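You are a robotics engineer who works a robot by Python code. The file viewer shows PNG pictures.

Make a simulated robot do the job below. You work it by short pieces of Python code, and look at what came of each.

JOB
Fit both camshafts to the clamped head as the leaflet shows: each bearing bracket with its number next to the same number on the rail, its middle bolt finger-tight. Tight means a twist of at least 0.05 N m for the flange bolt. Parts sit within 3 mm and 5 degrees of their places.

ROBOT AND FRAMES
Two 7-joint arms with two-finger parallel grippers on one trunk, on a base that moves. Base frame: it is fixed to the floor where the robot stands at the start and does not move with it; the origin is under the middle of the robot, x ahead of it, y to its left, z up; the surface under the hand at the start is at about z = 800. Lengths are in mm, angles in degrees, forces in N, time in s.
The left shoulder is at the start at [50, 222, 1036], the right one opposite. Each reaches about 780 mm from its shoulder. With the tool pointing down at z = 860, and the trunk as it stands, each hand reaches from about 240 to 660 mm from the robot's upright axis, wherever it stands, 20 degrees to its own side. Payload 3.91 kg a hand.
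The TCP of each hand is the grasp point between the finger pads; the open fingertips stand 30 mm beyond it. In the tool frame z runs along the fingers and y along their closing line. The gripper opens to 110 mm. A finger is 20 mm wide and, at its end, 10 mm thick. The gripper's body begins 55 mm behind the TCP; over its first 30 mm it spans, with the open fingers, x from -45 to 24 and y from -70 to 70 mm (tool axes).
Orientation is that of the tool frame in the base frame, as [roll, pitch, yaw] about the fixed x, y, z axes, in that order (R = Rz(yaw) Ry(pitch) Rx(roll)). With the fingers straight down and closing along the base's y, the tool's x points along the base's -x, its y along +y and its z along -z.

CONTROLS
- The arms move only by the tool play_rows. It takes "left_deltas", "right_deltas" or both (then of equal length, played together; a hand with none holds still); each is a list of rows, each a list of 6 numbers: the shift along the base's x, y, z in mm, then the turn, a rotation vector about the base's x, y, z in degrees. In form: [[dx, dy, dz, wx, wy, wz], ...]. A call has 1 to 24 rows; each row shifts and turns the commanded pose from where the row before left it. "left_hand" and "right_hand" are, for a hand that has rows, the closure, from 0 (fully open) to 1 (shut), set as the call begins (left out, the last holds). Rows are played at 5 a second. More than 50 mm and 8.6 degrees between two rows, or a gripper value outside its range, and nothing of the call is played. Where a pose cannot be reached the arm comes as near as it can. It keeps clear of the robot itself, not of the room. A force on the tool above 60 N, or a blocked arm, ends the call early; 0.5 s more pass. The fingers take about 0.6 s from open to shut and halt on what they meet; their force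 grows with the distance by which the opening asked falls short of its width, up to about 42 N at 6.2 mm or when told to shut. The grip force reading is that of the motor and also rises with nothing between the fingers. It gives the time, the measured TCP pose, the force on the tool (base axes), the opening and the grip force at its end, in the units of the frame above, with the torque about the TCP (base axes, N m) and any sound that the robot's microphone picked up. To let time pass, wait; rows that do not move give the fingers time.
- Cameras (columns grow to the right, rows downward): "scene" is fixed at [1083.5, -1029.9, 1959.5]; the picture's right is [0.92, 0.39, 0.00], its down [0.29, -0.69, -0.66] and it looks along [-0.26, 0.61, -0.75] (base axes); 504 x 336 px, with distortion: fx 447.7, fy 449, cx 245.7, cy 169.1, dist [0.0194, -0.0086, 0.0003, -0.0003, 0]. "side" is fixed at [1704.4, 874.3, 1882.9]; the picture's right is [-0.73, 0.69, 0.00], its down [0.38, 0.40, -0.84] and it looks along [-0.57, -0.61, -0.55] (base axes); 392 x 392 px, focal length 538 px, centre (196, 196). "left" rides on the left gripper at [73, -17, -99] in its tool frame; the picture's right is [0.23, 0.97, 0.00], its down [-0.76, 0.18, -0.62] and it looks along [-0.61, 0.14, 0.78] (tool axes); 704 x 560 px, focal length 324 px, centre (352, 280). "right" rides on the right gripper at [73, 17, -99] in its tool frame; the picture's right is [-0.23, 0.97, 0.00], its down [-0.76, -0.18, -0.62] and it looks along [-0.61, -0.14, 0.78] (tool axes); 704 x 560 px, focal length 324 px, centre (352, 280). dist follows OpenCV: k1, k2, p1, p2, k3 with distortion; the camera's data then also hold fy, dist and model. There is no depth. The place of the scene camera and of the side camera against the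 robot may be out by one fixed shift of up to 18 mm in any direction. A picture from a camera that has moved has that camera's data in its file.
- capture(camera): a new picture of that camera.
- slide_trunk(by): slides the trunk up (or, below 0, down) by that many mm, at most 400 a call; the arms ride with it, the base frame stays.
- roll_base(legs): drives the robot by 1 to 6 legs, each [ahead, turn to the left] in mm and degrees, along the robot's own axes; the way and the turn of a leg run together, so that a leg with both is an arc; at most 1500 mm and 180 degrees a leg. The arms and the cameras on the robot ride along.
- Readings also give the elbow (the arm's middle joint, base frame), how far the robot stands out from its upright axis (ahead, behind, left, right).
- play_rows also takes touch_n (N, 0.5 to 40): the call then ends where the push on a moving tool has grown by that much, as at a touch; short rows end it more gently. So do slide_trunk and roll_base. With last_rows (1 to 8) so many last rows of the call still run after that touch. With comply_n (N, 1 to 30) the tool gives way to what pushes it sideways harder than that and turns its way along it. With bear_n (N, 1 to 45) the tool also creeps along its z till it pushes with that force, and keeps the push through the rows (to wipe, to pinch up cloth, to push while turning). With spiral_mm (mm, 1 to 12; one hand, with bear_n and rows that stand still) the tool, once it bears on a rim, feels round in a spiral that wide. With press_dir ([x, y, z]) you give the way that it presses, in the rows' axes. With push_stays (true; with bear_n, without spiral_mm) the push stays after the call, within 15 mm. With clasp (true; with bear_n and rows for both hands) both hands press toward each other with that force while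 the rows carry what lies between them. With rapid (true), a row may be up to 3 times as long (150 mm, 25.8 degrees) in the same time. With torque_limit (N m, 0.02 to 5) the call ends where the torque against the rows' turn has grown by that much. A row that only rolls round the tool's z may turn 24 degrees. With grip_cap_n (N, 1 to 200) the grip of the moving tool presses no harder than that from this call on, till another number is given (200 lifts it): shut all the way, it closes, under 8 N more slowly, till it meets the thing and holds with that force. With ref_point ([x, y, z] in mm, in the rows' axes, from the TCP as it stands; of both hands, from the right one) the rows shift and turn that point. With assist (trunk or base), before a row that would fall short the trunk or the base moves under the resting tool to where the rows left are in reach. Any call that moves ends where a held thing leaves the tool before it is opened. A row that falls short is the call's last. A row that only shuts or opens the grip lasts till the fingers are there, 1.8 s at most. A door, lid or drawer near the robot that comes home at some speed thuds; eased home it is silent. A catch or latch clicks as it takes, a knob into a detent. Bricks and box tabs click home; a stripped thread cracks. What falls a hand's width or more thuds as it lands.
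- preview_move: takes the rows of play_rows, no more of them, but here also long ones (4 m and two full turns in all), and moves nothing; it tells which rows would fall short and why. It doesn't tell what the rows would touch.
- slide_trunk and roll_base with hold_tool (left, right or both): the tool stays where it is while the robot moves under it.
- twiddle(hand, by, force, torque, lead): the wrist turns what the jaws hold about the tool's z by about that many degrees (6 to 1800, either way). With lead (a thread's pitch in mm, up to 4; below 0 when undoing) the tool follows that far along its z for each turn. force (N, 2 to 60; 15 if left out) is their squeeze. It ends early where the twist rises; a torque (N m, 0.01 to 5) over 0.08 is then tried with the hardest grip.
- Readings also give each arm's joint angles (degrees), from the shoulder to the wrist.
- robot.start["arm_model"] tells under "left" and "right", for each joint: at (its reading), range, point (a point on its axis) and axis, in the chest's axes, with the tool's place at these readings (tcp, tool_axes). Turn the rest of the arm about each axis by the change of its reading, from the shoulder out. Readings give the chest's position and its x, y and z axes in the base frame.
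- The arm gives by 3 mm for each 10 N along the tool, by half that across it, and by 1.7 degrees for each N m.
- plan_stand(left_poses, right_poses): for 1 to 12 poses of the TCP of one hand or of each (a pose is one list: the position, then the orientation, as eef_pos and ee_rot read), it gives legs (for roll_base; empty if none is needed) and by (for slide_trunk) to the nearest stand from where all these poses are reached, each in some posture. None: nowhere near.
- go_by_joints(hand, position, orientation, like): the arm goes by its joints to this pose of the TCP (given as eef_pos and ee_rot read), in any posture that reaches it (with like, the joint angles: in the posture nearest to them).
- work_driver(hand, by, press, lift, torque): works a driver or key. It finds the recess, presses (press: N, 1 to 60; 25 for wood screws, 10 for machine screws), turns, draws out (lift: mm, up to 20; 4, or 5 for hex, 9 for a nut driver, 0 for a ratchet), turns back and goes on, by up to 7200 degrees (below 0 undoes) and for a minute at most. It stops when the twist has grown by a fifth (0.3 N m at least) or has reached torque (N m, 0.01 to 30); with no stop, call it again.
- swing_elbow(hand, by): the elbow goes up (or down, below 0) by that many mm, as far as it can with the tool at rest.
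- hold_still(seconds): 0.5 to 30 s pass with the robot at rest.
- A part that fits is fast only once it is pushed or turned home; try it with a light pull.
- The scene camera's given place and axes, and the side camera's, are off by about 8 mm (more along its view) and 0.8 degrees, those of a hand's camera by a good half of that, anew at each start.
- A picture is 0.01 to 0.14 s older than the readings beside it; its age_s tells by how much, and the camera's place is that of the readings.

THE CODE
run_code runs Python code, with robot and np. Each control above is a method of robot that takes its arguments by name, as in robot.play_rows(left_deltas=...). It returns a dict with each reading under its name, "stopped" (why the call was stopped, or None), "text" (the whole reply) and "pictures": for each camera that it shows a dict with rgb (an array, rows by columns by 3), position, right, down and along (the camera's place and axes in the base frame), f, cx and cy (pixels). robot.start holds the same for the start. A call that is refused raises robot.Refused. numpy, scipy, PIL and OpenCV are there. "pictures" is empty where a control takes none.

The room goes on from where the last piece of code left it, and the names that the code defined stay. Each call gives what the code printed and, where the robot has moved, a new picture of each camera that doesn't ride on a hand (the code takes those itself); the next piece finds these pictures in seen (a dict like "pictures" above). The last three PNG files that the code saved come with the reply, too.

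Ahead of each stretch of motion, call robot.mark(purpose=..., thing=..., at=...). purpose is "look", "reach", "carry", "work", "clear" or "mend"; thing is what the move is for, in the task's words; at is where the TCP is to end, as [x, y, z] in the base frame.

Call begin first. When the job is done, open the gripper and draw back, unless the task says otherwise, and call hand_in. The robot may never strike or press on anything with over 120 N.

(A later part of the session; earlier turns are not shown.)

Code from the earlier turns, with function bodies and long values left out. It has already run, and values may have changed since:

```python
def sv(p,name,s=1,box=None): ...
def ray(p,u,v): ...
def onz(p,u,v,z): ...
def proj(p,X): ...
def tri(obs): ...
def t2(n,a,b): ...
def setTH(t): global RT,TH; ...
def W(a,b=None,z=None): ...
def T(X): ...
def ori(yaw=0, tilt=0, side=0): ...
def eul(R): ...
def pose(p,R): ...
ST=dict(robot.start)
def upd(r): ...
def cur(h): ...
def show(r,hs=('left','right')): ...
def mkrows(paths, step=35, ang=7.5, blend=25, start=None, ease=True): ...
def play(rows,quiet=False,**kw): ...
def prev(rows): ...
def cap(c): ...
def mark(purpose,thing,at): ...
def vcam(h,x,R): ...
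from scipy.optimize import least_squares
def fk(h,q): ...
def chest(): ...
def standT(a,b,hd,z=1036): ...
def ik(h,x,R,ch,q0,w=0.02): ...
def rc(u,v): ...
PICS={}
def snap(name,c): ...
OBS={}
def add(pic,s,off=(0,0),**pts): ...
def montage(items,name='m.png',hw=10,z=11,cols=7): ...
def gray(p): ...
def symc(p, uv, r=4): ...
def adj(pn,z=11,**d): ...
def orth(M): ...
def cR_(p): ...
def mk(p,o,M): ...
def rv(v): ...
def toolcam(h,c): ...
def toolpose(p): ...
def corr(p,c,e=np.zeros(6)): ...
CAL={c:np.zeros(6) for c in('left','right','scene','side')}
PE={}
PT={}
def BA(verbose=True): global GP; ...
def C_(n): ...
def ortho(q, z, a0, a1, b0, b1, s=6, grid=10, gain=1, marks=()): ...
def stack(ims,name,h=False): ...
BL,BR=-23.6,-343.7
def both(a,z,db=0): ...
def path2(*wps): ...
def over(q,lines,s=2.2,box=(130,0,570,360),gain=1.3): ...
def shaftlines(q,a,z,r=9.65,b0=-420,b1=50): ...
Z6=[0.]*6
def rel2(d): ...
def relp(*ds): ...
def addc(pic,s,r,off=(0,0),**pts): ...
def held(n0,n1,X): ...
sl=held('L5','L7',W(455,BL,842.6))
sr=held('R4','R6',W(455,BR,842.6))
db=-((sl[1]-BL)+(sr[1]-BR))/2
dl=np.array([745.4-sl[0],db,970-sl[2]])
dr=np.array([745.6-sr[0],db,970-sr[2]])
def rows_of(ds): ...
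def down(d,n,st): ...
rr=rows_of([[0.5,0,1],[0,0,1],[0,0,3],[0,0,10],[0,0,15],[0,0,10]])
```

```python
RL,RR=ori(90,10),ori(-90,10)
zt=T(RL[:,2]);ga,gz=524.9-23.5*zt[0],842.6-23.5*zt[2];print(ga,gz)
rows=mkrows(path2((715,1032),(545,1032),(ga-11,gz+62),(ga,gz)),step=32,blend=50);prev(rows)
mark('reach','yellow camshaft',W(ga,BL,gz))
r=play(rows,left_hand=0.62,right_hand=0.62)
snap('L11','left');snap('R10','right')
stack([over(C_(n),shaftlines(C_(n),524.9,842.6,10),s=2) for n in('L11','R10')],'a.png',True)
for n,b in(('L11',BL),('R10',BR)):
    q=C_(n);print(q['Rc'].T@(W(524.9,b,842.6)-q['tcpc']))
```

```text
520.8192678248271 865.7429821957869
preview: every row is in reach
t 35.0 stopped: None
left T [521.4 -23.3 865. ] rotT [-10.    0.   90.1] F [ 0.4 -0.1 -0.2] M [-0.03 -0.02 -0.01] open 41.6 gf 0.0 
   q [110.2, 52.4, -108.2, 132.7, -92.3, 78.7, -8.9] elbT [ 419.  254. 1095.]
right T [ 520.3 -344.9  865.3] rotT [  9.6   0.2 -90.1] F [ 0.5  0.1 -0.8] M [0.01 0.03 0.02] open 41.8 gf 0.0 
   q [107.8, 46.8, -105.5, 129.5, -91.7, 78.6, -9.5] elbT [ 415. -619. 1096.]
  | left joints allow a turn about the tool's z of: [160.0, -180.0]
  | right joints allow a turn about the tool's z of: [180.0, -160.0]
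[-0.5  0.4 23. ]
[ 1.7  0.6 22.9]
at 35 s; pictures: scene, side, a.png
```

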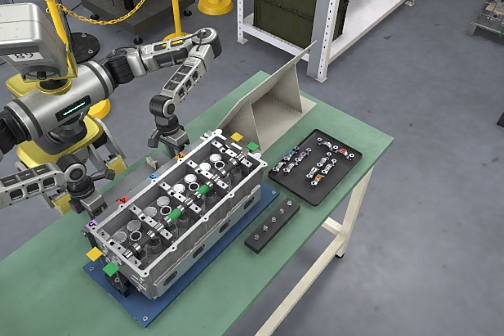

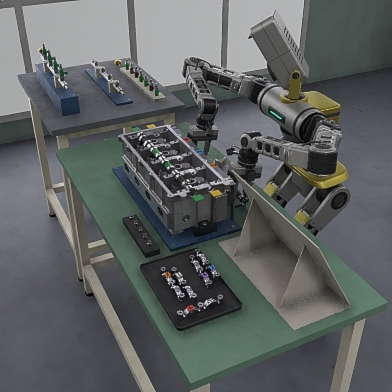

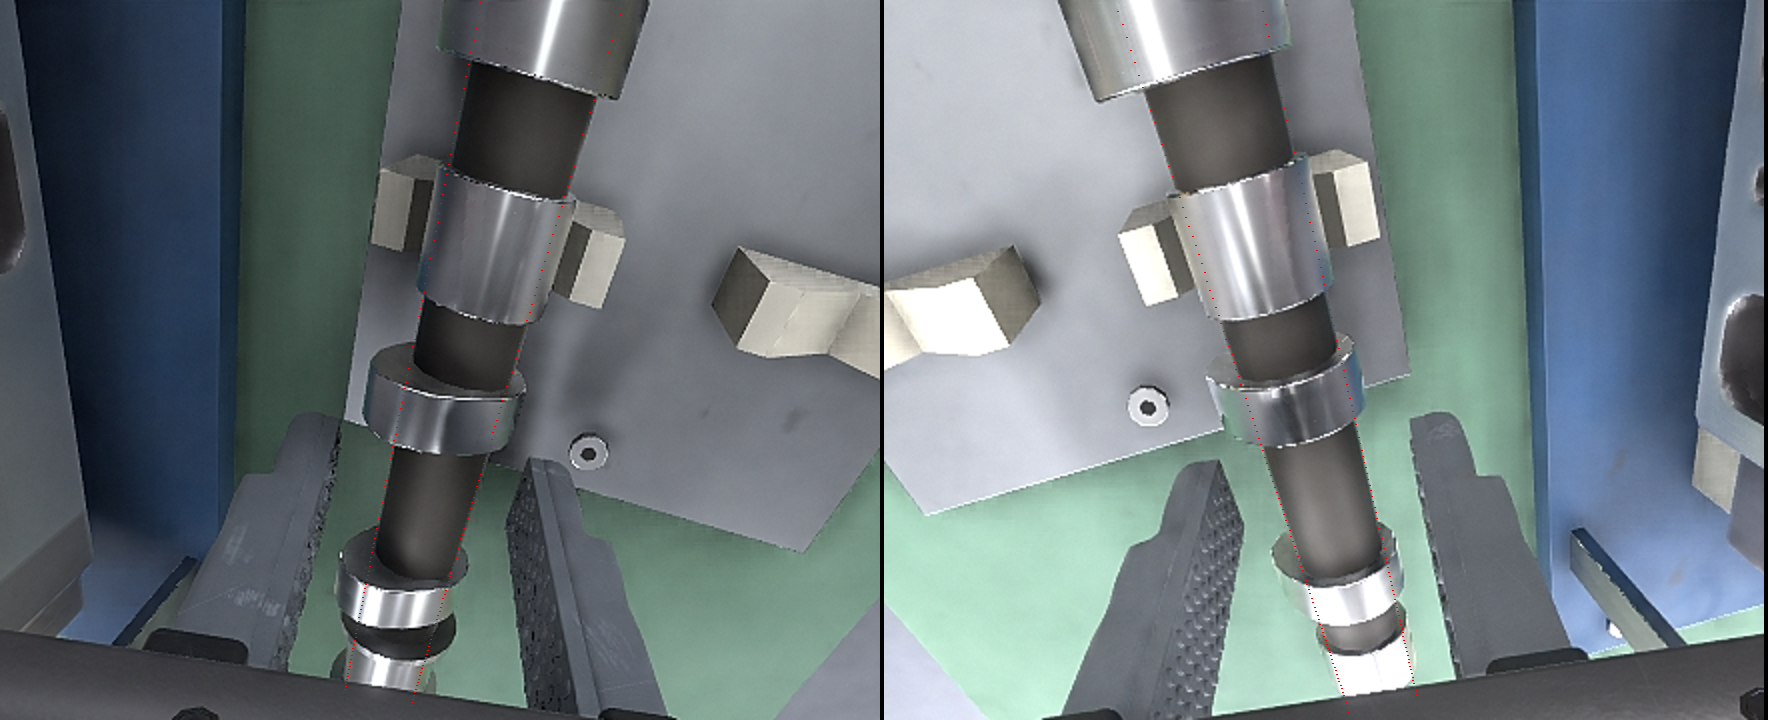

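```python
mark('carry','yellow camshaft',W(678.5,BL,983))
r=play({'left':[Z6],'right':[Z6]},left_hand=1,right_hand=1)
snap('L12','left');snap('R11','right')
if 17<ST['left_opening']<21 and 17<ST['right_opening']<21:
    r=play(mkrows(relp([0,0,110],[25,0,168],[125,0,168],[157,0,149]),step=25,blend=40))
snap('L13','left');snap('R12','right')
def autoadd(pn,keys,r=8,maxd=6):
    q=C_(pn)
    for k in keys:
        uv=proj(q,PT[k])
        if not(r<uv[0]<704-r and r<uv[1]<400): continue
        c=symc(PICS[pn],uv,r)
        if np.any(c!=uv): OBS[(pn,k)]=c
def resect(pn,out=True):
    ks=[k for (a,k) in OBS if a==pn and k in PT];p=PICS[pn]
    def f(e):
        q=corr(p,CAL[p['cam']],e);return np.r_[(proj(q,np.array([PT[k] for k in ks]))-np.array([OBS[(pn,k)] for k in ks])).ravel()/.4,e/np.array([.6,.6,.6,.08,.08,.08])]
    if not ks: print(pn,'no marks');return
    s=least_squares(f,np.zeros(6),loss='soft_l1',f_scale=2);PE[pn]=s.x
    if out: print(pn,'pose fix',T(s.x[:3]),dict(zip(ks,(np.linalg.norm(s.fun[:-6].reshape(-1,2),axis=1)*.4).round(1).tolist())))
autoadd('L12',['rackL']);autoadd('R11',['rackR']);autoadd('L13',['m2','rimN2'],11);autoadd('R12',['m4','rimN4'],11)
for n in('L12','R11','L13','R12'): resect(n)
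sl=held('L12','L13',W(524.9,BL,842.6));sr=held('R11','R12',W(524.9,BR,842.6));print(sl,sr)
print(held('L12','L13',W(524.9,-76.8,842.6)),held('R11','R12',W(524.9,-291.6,842.6)))
stack([over(C_(n),[],s=2,box=(0,0,704,380),gain=1.1) for n in('L13','R12')],'a.png')
```

```text
t 35.7 stopped: None
left T [520.5 -23.7 864.8] rotT [-9.9  0.  90.1] F [-2.4 -1.8  0.3] M [-0.    0.01  0.05] open 19.6 gf 41.6 
   q [110.1, 52.5, -108.2, 132.8, -92.3, 78.8, -8.8] elbT [ 419.  254. 1095.]
right T [ 520.8 -344.8  865.3] rotT [ 10.    0.3 -90. ] F [ 2.9  1.5 -0.2] M [-0.02 -0.03  0.02] open 19.6 gf 41.6 
   q [107.8, 46.9, -105.5, 129.6, -91.9, 78.5, -9.4] elbT [ 413. -622. 1097.]
  | left joints allow a turn about the tool's z of: [160.0, -180.0]
  | right joints allow a turn about the tool's z of: [180.0, -160.0]
t 37.0 stopped: stopped in row 5 (left hand): the held thing left the tool; the commanded pose is now the measured one
left T [523.2 -21.8 954.4] rotT [-10.1   0.1  90.1] F [-0.4 -0.2  0.8] M [-0.01 -0.03 -0.03] open 0.0 gf 32.6 
   q [119.6, 52.5, -99.1, 128.3, -76.8, 88.2, -13.7] elbT [ 402.  249. 1129.]
right T [ 521.1 -341.8  954. ] rotT [  9.9   0.3 -90. ] F [-0.5 -0.5  1.1] M [ 0.01  0.03 -0.01] open 0.0 gf 30.6 
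   q [117.7, 46.4, -97.7, 125.3, -76.7, 86.8, -13.8] elbT [ 403. -620. 1136.]
  | left joints allow a turn about the tool's z of: [160.0, -190.0]
  | right joints allow a turn about the tool's z of: [190.0, -160.0]
  | stopped in row 5 (left hand): the held thing left the tool; the commanded pose is now the measured one
L12 pose fix [-0.7  0.   0.1] {'rackL': 0.1}
R11 pose fix [ 0.1  0.1 -0.1] {'rackR': 0.0}
L13 no marks
R12 no marks
[526.7 -22.1 932.2] [ 524.7 -341.   930.6]
[526.7 -75.3 932.2] [ 524.7 -288.9  930.6]
at 37 s; pictures: scene, side, a.png
```

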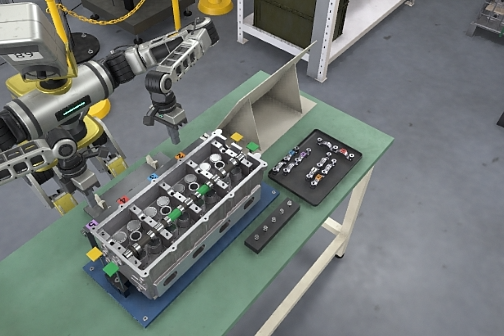

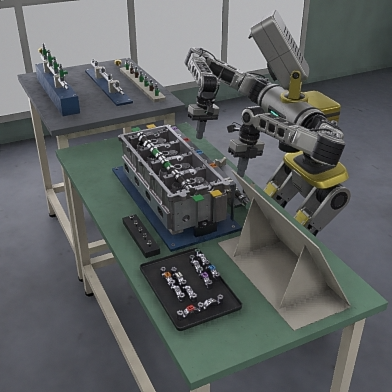

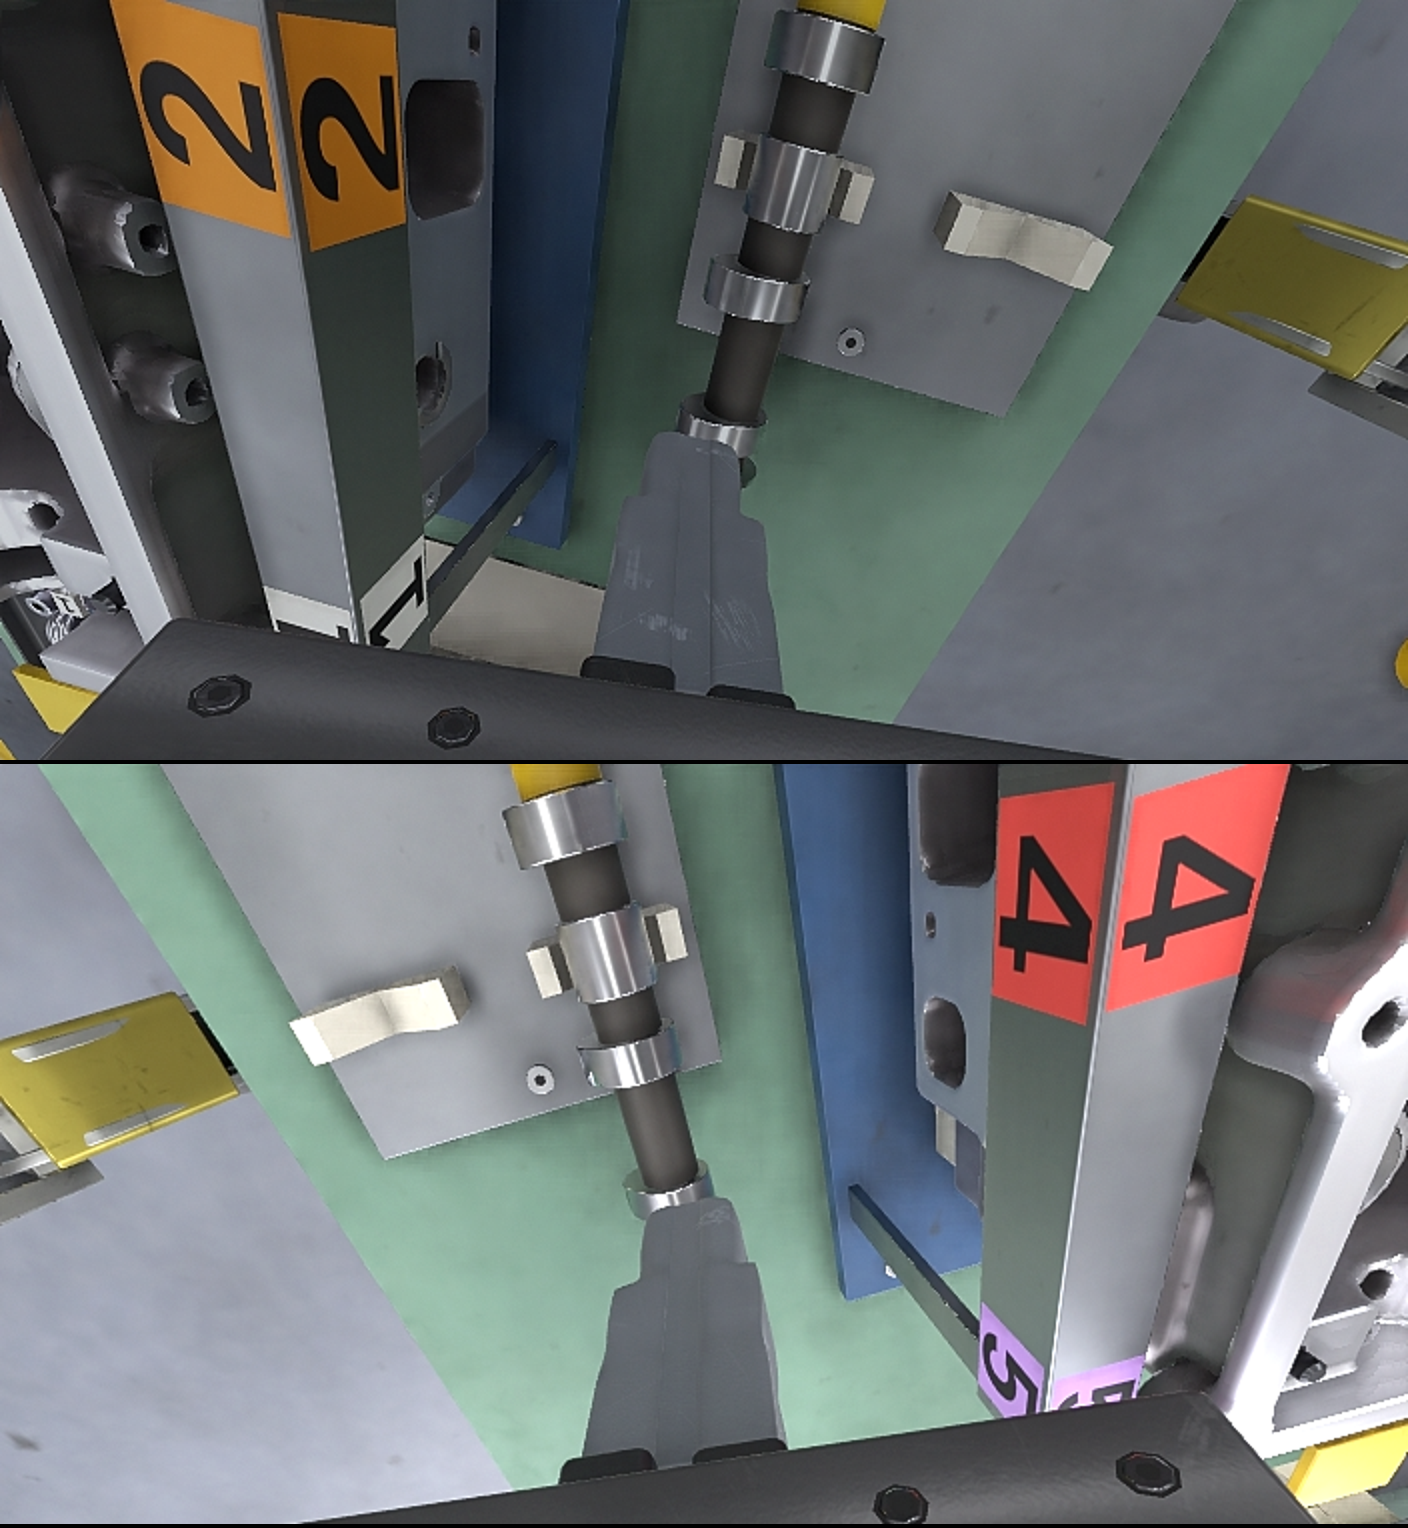

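```python
autoadd('L13',['rackL'],6);autoadd('R12',['rackR'],6);resect('L13');resect('R12')
stack([stack([over(C_(n),[],s=4,box=(250,130,470,350),gain=1.5) for n in ns],None,True) for ns in(('L12','R11'),('L5','R4'))],'a.png')
stack([stack([ortho(C_(n),842.6,495,555,-125,30,5.5,gain=1.4) for n in('L3','L11','L12','L13')],None),stack([ortho(C_(n),842.6,495,555,-400,-245,5.5,gain=1.2) for n in('R2','R10','R11','R12')],None)],'b.png',True)
print(r['text'])
```

```text
L13 pose fix [-0.3 -0.6 -0.1] {'rackL': 0.2}
R12 pose fix [-0.  -0.5  0.1] {'rackR': 0.1}
t: 37.0
left_eef_pos: [493.5, -175.1, 954.4]
left_ee_rot: [-169.9, -0.1, -107.1]
left_contact_force: [-0.4, -0.1, 0.8]
left_ft_torque: [-0.02, -0.02, -0.03]
left_opening: 0.0
left_gripper_force: 32.6
left_joint angles: [119.6, 52.5, -99.1, 128.3, -76.8, 88.2, -13.7]
left_elbow: [457.6, 119.8, 1129.1]
right_eef_pos: [397.1, -480.3, 954.0]
right_ee_rot: [170.1, -0.3, 72.9]
right_contact_force: [-0.6, -0.3, 1.1]
right_ft_torque: [0.02, 0.03, -0.01]
right_opening: 0.0
right_gripper_force: 30.6
right_joint angles: [117.7, 46.4, -97.7, 125.3, -76.7, 86.8, -13.8]
right_elbow: [202.6, -711.2, 1135.7]
left joints allow a turn about the tool's z of: [160.0, -190.0]
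right joints allow a turn about the tool's z of: [190.0, -160.0]
trunk travel left (down, up): [-279.0, 204.0]
robot x, y, heading: [108.5, -230.4, -19.0]
stands out: [405.0, 293.0, 509.0, 486.0]
chest position: [103.9, -228.8, 1037.8]
chest axes: [[0.9467, -0.3222, 0.0001], [0.3222, 0.9467, -0.0001], [-0.0001, 0.0001, 1.0]]
stopped in row 5 (left hand): the held thing left the tool; the commanded pose is now the measured one
at 37 s; pictures: a.png, b.png
```

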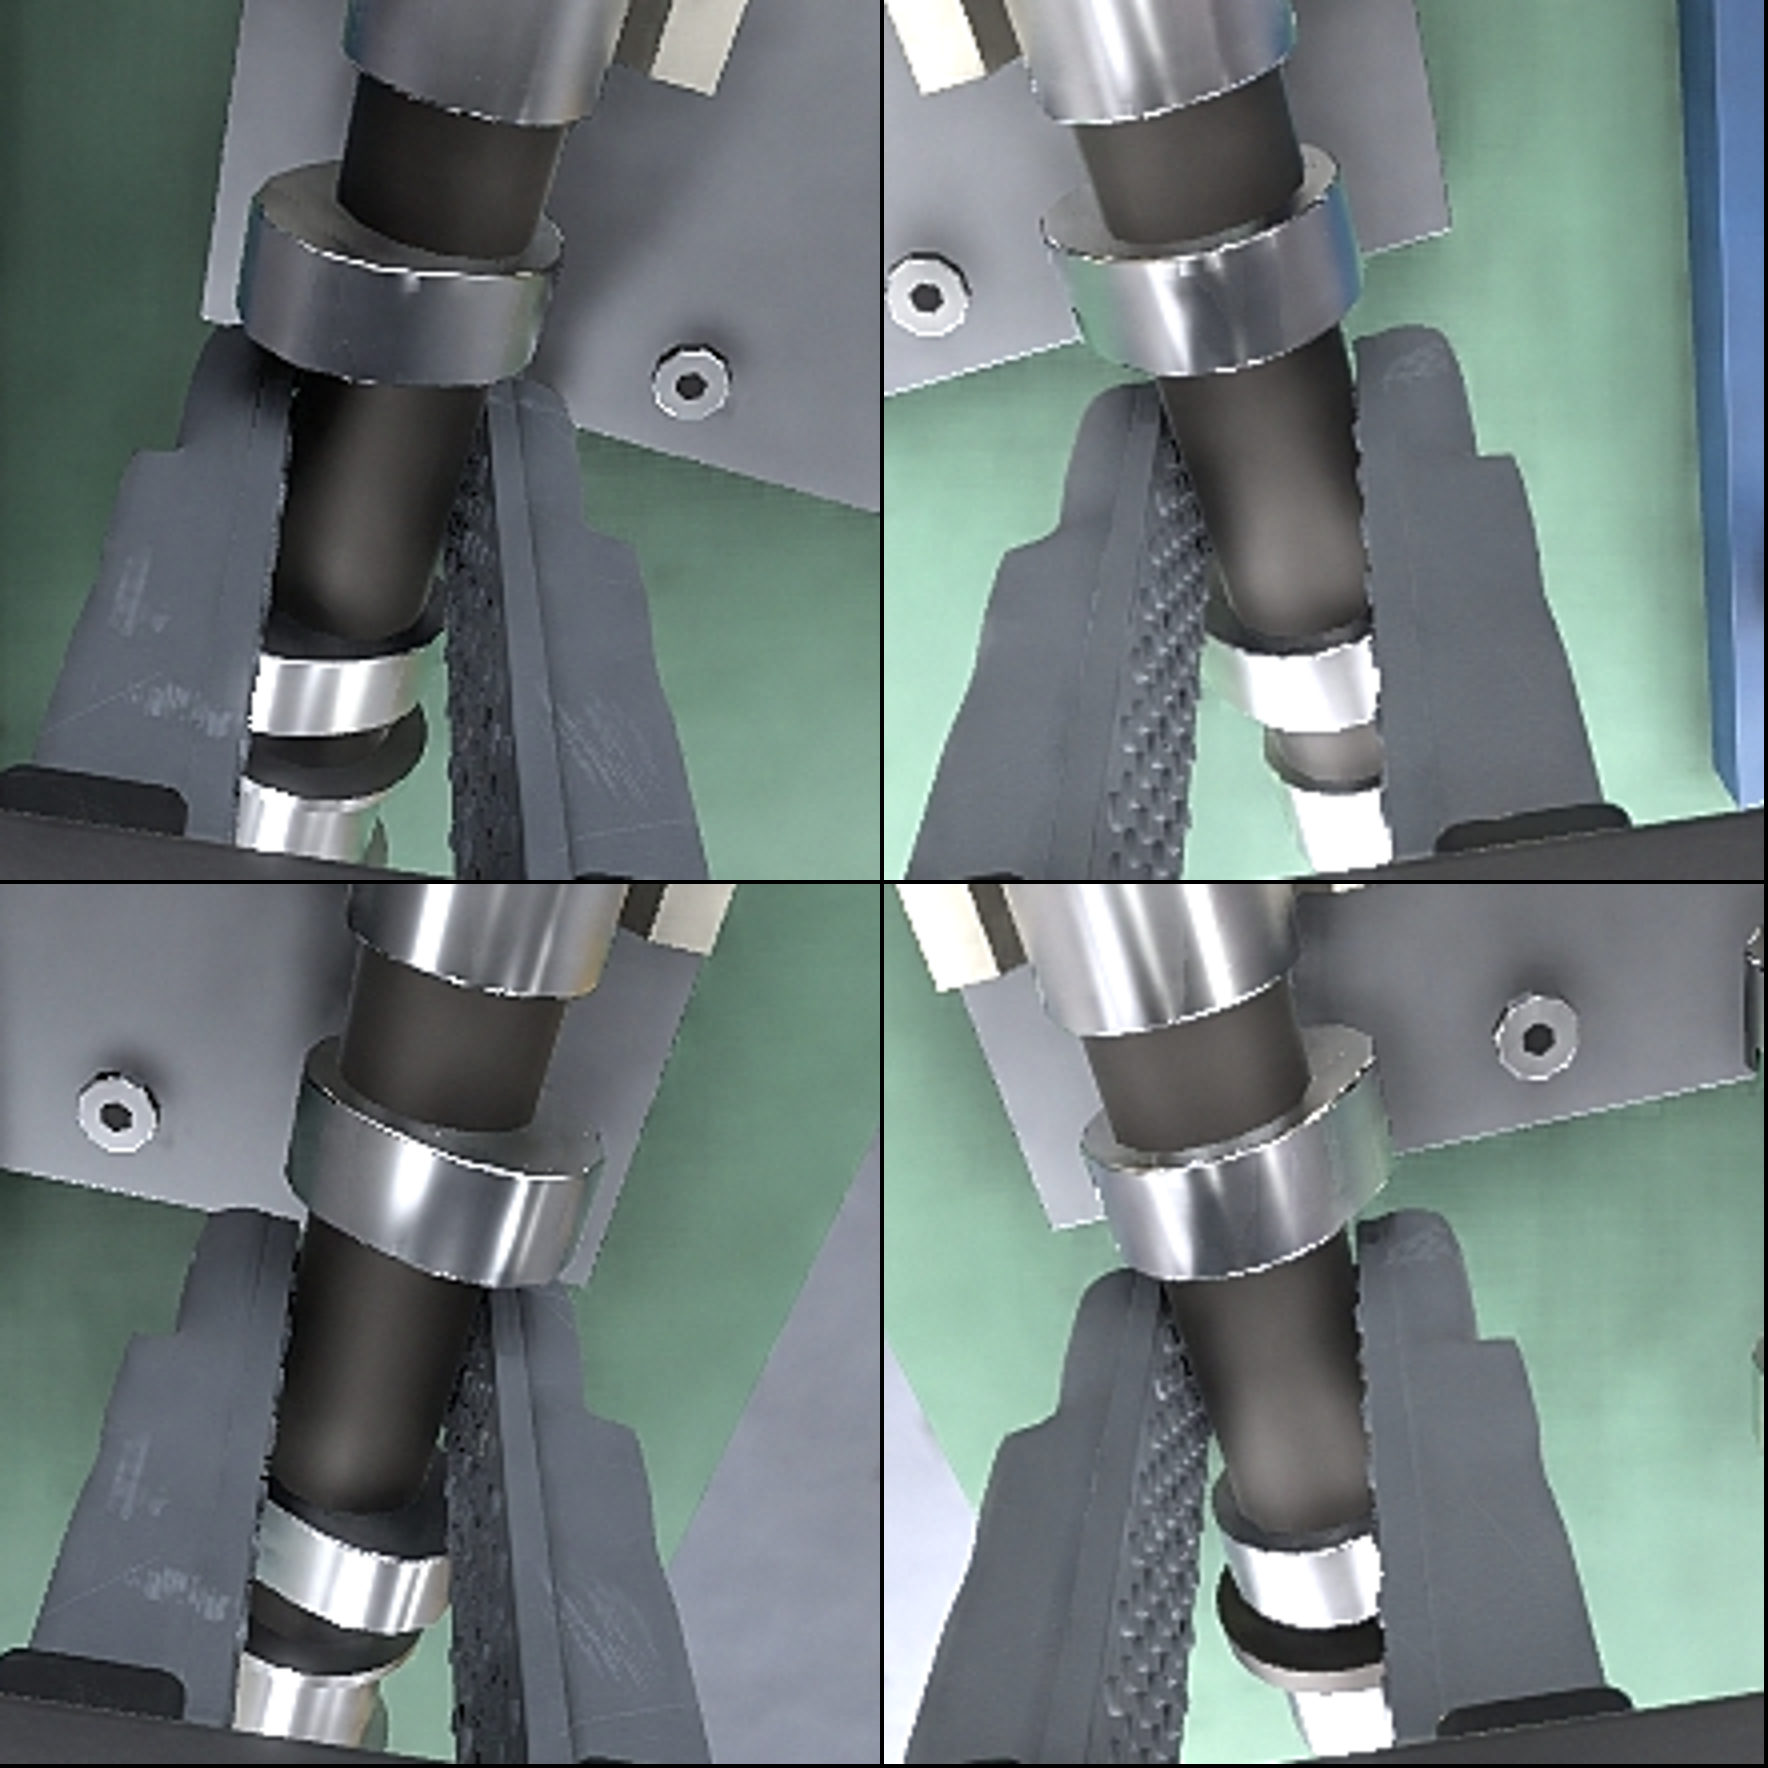

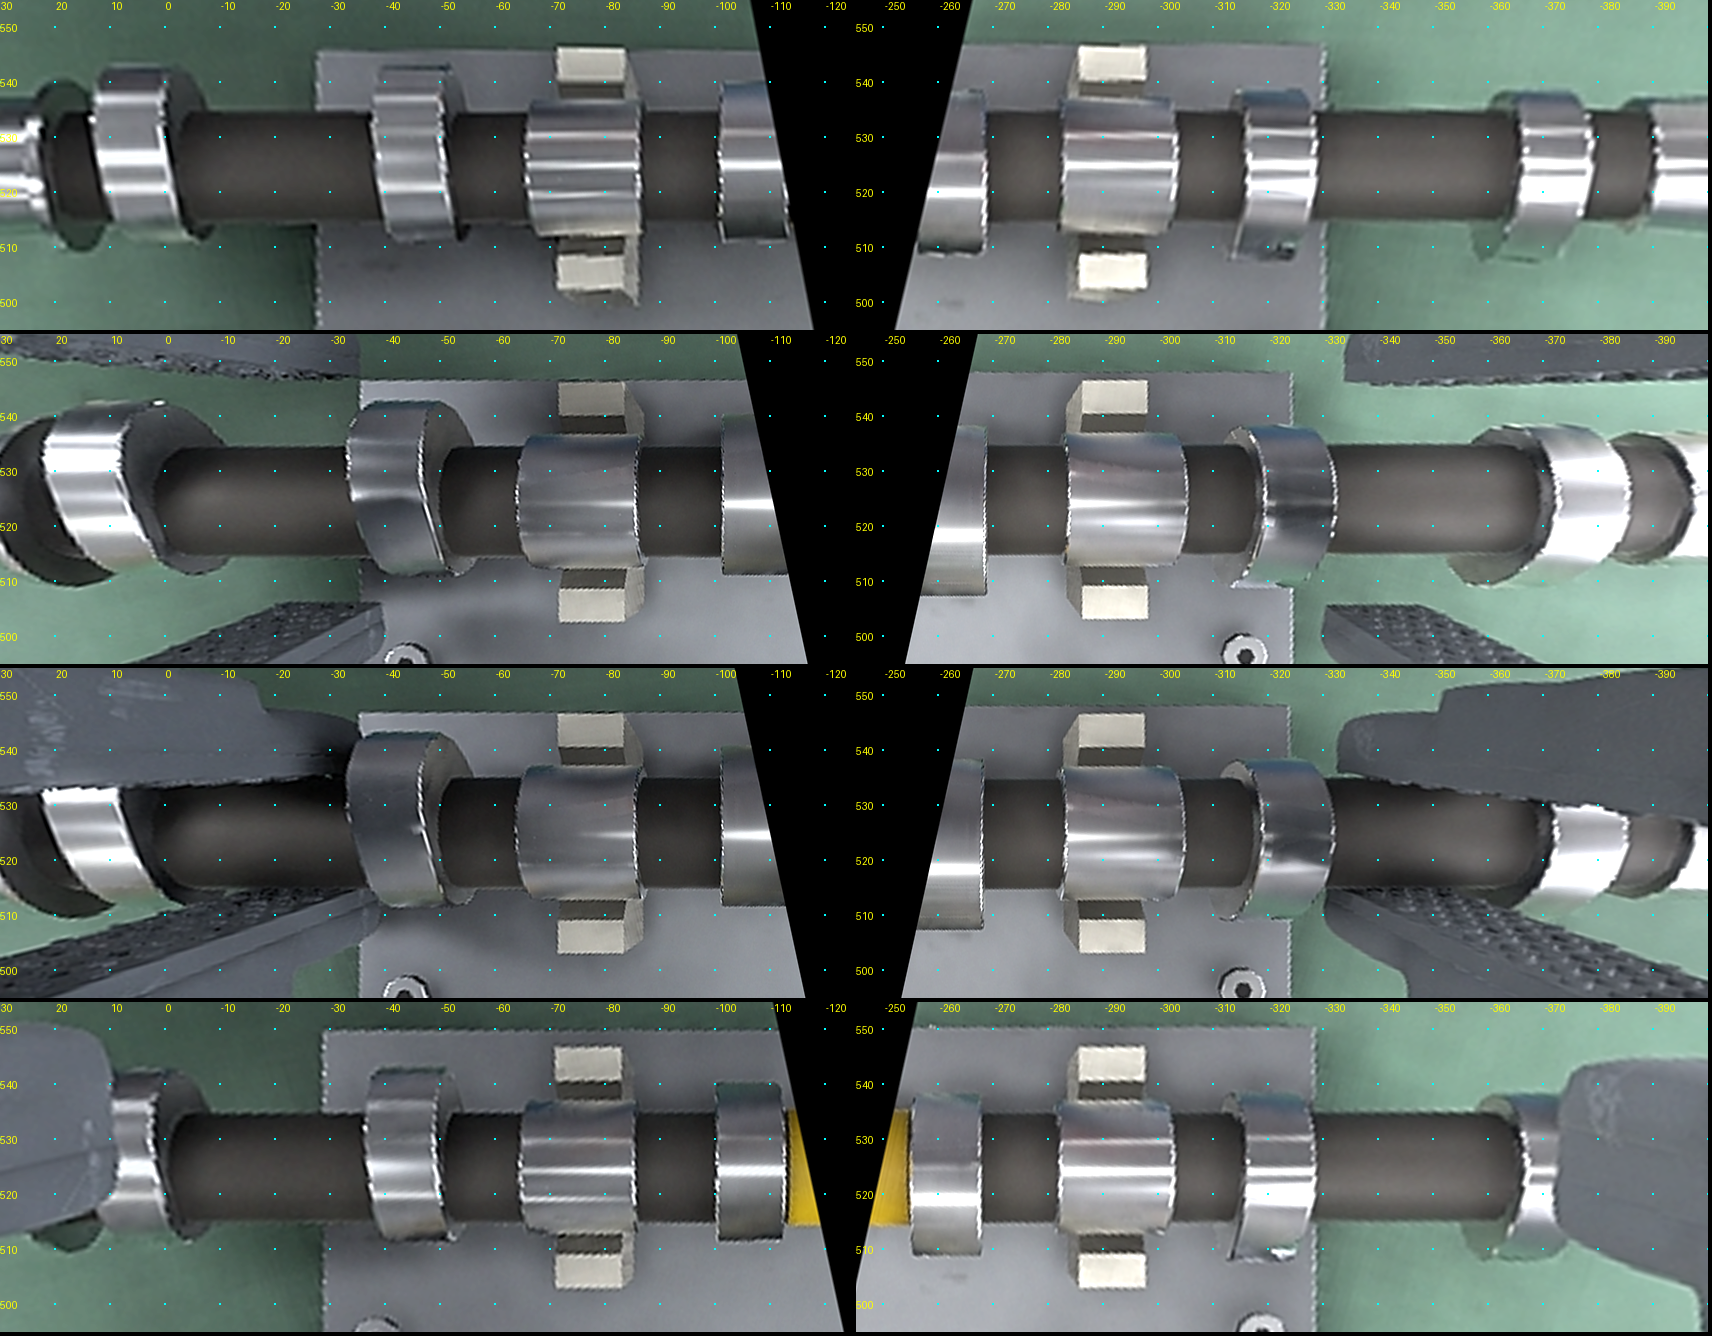

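```python
RL,RR=ori(90,18),ori(-90,18)
zt=T(RL[:,2]);ga,gz=524.9-20*zt[0],842.6-20*zt[2];print(ga,gz)
rows=mkrows(path2((ga-10,gz+35),(ga,gz)),step=22,blend=30);prev(rows)
mark('mend','yellow camshaft',W(ga,BL,gz))
r=play(rows,left_hand=0.62,right_hand=0.62)
snap('L11b','left');snap('R10b','right')
autoadd('L11b',['rackL']);autoadd('R10b',['rackR']);resect('L11b');resect('R10b')
ok=True
for n,b in(('L11b',BL),('R10b',BR)):
    q=C_(n);v=q['Rc'].T@(W(524.9,b,842.6)-q['tcpc']);print(v);ok&=abs(v[1])<2.5 and abs(v[0])<4
if ok:
    r=play({'left':[Z6]*3,'right':[Z6]*3},left_hand=1,right_hand=1)
    snap('L14','left');snap('R13','right')
    rr=rows_of([[0,0,1.5],[0,0,2],[0,0,2.5],[0,0,3],[0,0,3]])
    r=play({'left':rr,'right':rr},touch_n=25)
    snap('L15','left');snap('R14','right')
    stack([stack([over(C_(n),[],s=2) for n in ns],None,True) for ns in(('L14','R13'),('L15','R14'))],'a.png')
```

```text
518.7196601125011 861.6211303259031
preview: every row is in reach
t 38.7 stopped: None
left T [518.1 -24.8 860.7] rotT [-17.9  -0.1  90. ] F [ 0.   0.  -0.1] M [0.   0.03 0.  ] open 42.1 gf 0.2 
   q [109.3, 53.0, -109.1, 139.0, -103.3, 78.4, -1.1] elbT [ 416.  252. 1095.]
right T [ 516.1 -343.1  860.5] rotT [ 17.7   0.1 -90.3] F [-0.1  0.4 -0.4] M [-0.03  0.01 -0.01] open 41.8 gf 0.0 
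   q [108.0, 47.4, -107.8, 136.0, -102.8, 77.2, -1.6] elbT [ 413. -625. 1099.]
  | left joints allow a turn about the tool's z of: [170.0, -170.0]
  | right joints allow a turn about the tool's z of: [180.0, -170.0]
L11b pose fix [-0.8 -0.2 -0. ] {'rackL': 0.1}
R10b pose fix [-0.1  0.1 -0. ] {'rackR': 0.0}
[-2.4 -1.6 20.1]
[ 0.2  2.3 19.7]
t 39.6 stopped: None
left T [519.5 -25.3 862.9] rotT [-18.2  -0.1  90.1] F [ 2.3 -0.6  1. ] M [0.05 0.01 0.03] open 19.9 gf 41.9 
   q [109.3, 53.1, -109.0, 139.0, -103.5, 78.4, -1.2] elbT [ 415.  256. 1094.]
right T [ 517.7 -343.9  861.4] rotT [ 18.2   0.1 -90. ] F [ 3.8 -0.8  0.3] M [ 0.01 -0.09  0.01] open 20.0 gf 41.8 
   q [108.0, 47.6, -107.8, 135.8, -103.0, 77.1, -1.8] elbT [ 412. -623. 1097.]
  | left joints allow a turn about the tool's z of: [170.0, -170.0]
  | right joints allow a turn about the tool's z of: [180.0, -170.0]
t 41.1 stopped: None
left T [519.5 -25.7 871. ] rotT [-17.8  -0.1  90. ] F [ 0.1 -3.4 -7.2] M [-0.01  0.08  0.12] open 19.9 gf 42.0 
   q [110.4, 53.1, -107.8, 138.7, -100.9, 79.1, -2.0] elbT [ 414.  254. 1100.]
right T [ 518.8 -344.1  870. ] rotT [ 17.5   0.1 -90.2] F [-0.8  2.8 -7.8] M [-0.01  0.02 -0.04] open 20.0 gf 41.8 
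   q [109.1, 48.0, -106.6, 135.6, -100.5, 78.0, -3.0] elbT [ 411. -623. 1098.]
  | left joints allow a turn about the tool's z of: [170.0, -170.0]
  | right joints allow a turn about the tool's z of: [180.0, -170.0]
at 41 s; pictures: scene, side, a.png
```

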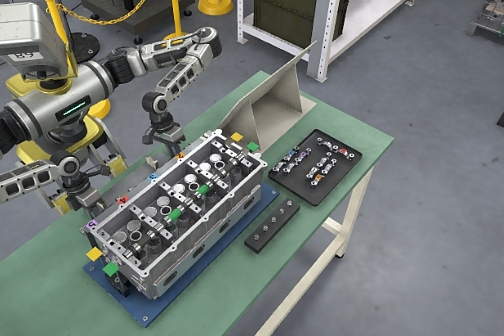

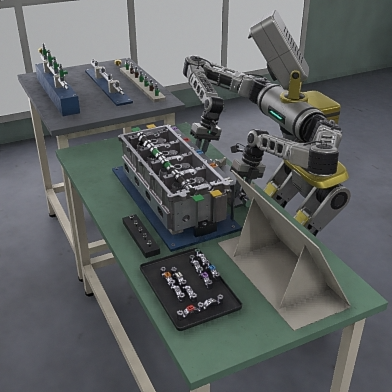

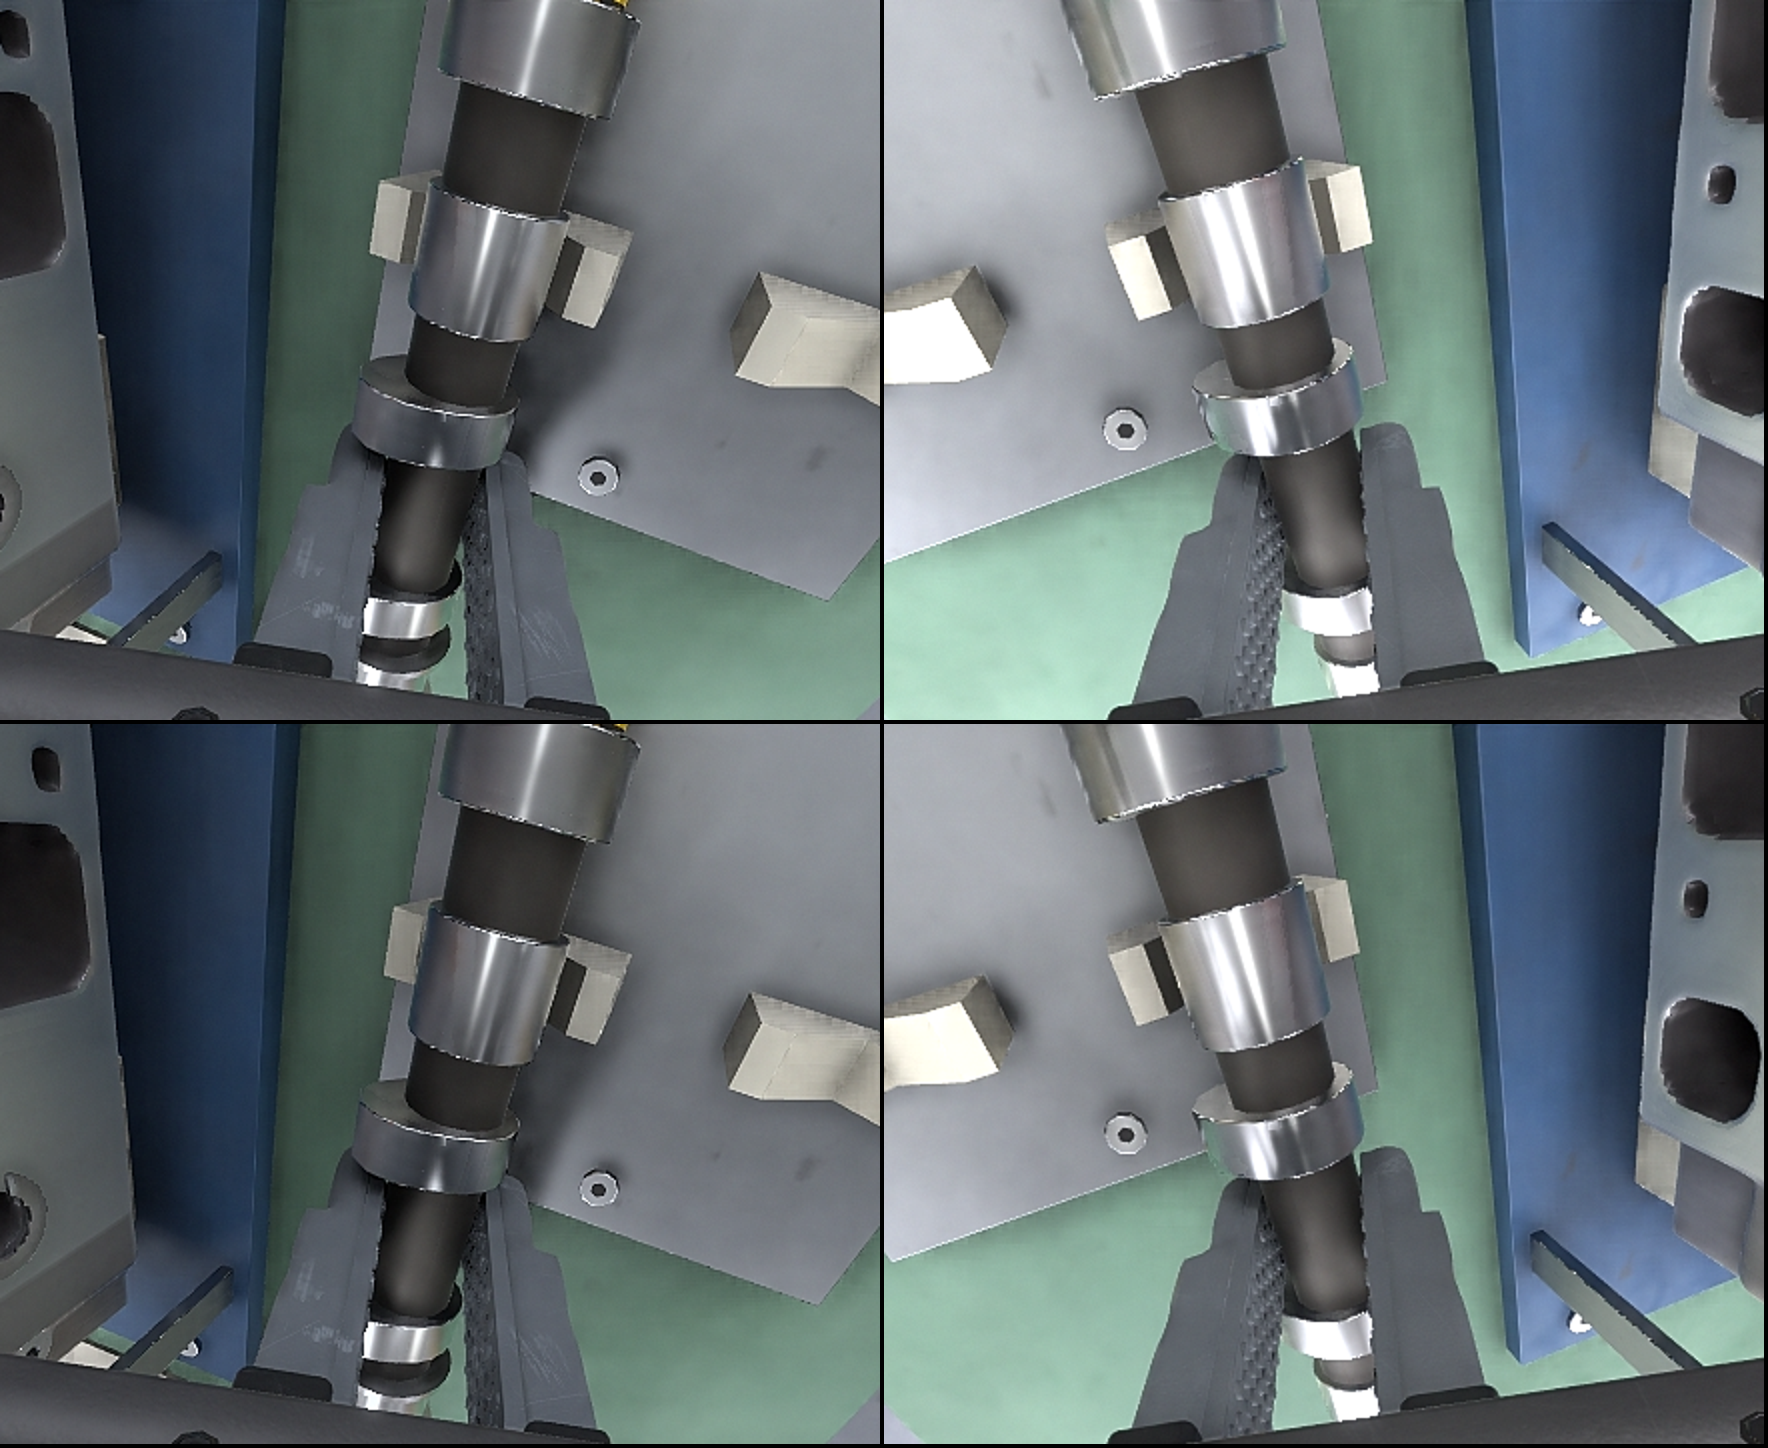

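```python
mark('carry','yellow camshaft',W(676.3,BL,979))
r=play(mkrows(relp([0,0,100],[25,0,160],[125,0,160],[156,0,141]),step=17,blend=40))
snap('L16','left');snap('R15','right')
autoadd('L14',['rackL']);autoadd('R13',['rackR']);autoadd('L16',['m2','rimN2'],11);autoadd('R15',['m4','rimN4','rimF4'],11)
for n in('L14','R13','L16','R15'): resect(n)
sl=held('L14','L16',W(524.9,BL,842.6));sr=held('R13','R15',W(524.9,BR,842.6));print(sl,sr)
print(held('L14','L16',W(524.9,-76.8,842.6)),held('R13','R15',W(524.9,-291.6,842.6)))
stack([over(C_(n),shaftlines(C_(n),s[0],s[2],10),s=2,box=(0,0,704,380),gain=1.1) for n,s in(('L16',sl),('R15',sr))],'a.png')
```

```text
t 46.3 stopped: None
left T [ 675.1  -26.  1015.3] rotT [-17.8  -0.3  89.6] F [-1.1  3.1 -8.1] M [-0.    0.01 -0.14] open 19.9 gf 42.0 
   q [118.2, 39.4, -98.3, 94.4, -82.6, 88.3, -34.4] elbT [ 443.  205. 1150.]
right T [ 673.7 -344.7 1013.5] rotT [ 17.7   0.3 -90.2] F [ 0.3 -2.8 -6.9] M [ 0.22  0.07 -0.01] open 20.0 gf 42.1 
   q [116.7, 34.3, -97.2, 91.0, -82.2, 87.2, -35.3] elbT [ 437. -570. 1148.]
  | left joints allow a turn about the tool's z of: [130.0, -210.0]
  | right joints allow a turn about the tool's z of: [210.0, -130.0]
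L14 no marks
R13 pose fix [-0.5  0.   0. ] {'rackR': 0.1}
L16 pose fix [-0.8  0.3 -1. ] {'m2': 0.5, 'rimN2': 0.3}
R15 pose fix [-0.6  0.4 -0.2] {'m4': 0.1, 'rimN4': 0.1, 'rimF4': 0.1}
[679.5 -23.7 994.2] [ 679.3 -344.4  994.8]
[679.1 -76.9 994.1] [ 679.4 -292.3  995. ]
at 46 s; pictures: scene, side, a.png
```

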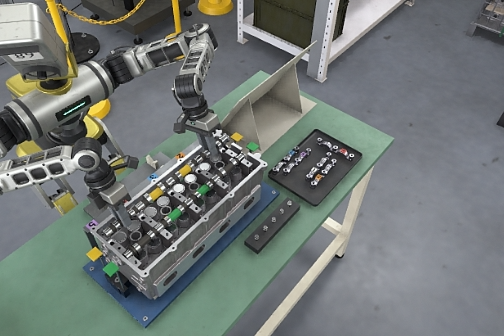

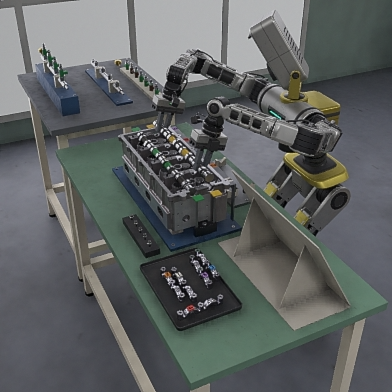

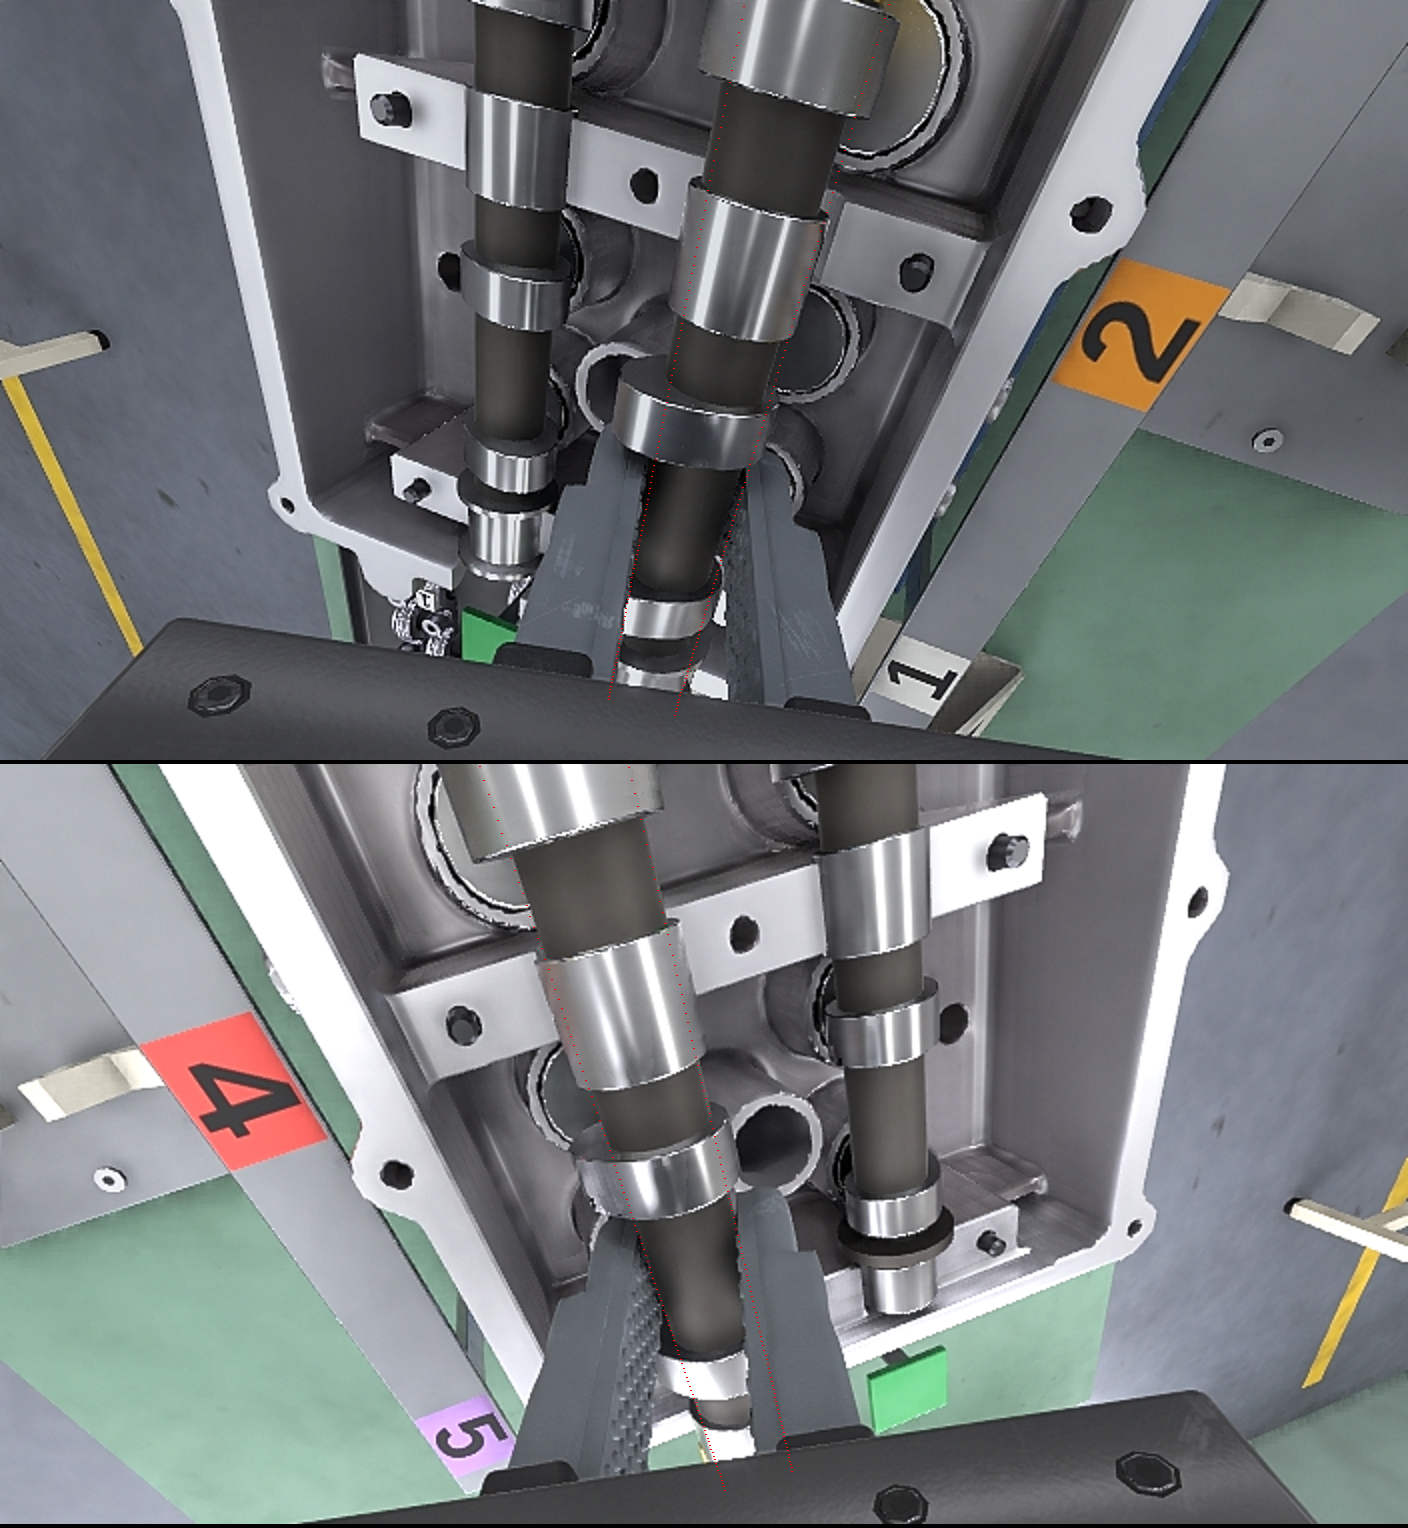

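```python
dl=np.array([682.6-680.3,0.3,970-994.2]);dr=np.array([682.7-679.3,0.3,970-994.8])
r=play({'left':down(dl,7,1.9),'right':down(dr,7,1.9)},touch_n=11)
snap('L17','left');snap('R16','right')
autoadd('L17',['m2'],12);autoadd('R16',['m4'],12);resect('L17');resect('R16')
print(held('L14','L17',W(524.9,BL,842.6)),held('R13','R16',W(524.9,BR,842.6)))
stack([stack([ortho(C_('L17'),960.2,635,765,-100,60,5.5,gain=1.2),ortho(C_('R16'),960.2,635,765,-430,-270,5.5,gain=1.)],None,True),stack([over(C_(n),[],s=2,gain=1.1) for n in('L17','R16')],None,True)],'a.png')
```

```text
t 49.0 stopped: None
left T [676.1 -25.  979.4] rotT [-18.2   0.   90.3] F [ 1.1  1.8 -2.1] M [-0.05 -0.01  0.08] open 19.9 gf 41.9 
   q [114.7, 40.7, -99.7, 97.5, -86.2, 84.4, -32.1] elbT [ 448.  204. 1135.]
right T [ 677.9 -344.   980.9] rotT [ 17.9   0.1 -89.8] F [-1.4 -0.9 -1.2] M [-0.01 -0.06  0.2 ] open 20.0 gf 41.1 
   q [113.3, 34.9, -98.7, 93.2, -85.5, 83.7, -34.0] elbT [ 444. -573. 1136.]
  | left joints allow a turn about the tool's z of: [140.0, -200.0]
  | right joints allow a turn about the tool's z of: [200.0, -130.0]
L17 pose fix [-0.8  0.1 -0.3] {'m2': 0.1}
R16 pose fix [-0.8 -0.2 -0.3] {'m4': 0.1}
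[680.9 -23.2 959.3] [ 683.2 -343.9  961.1]
at 49 s; pictures: scene, side, a.png
```

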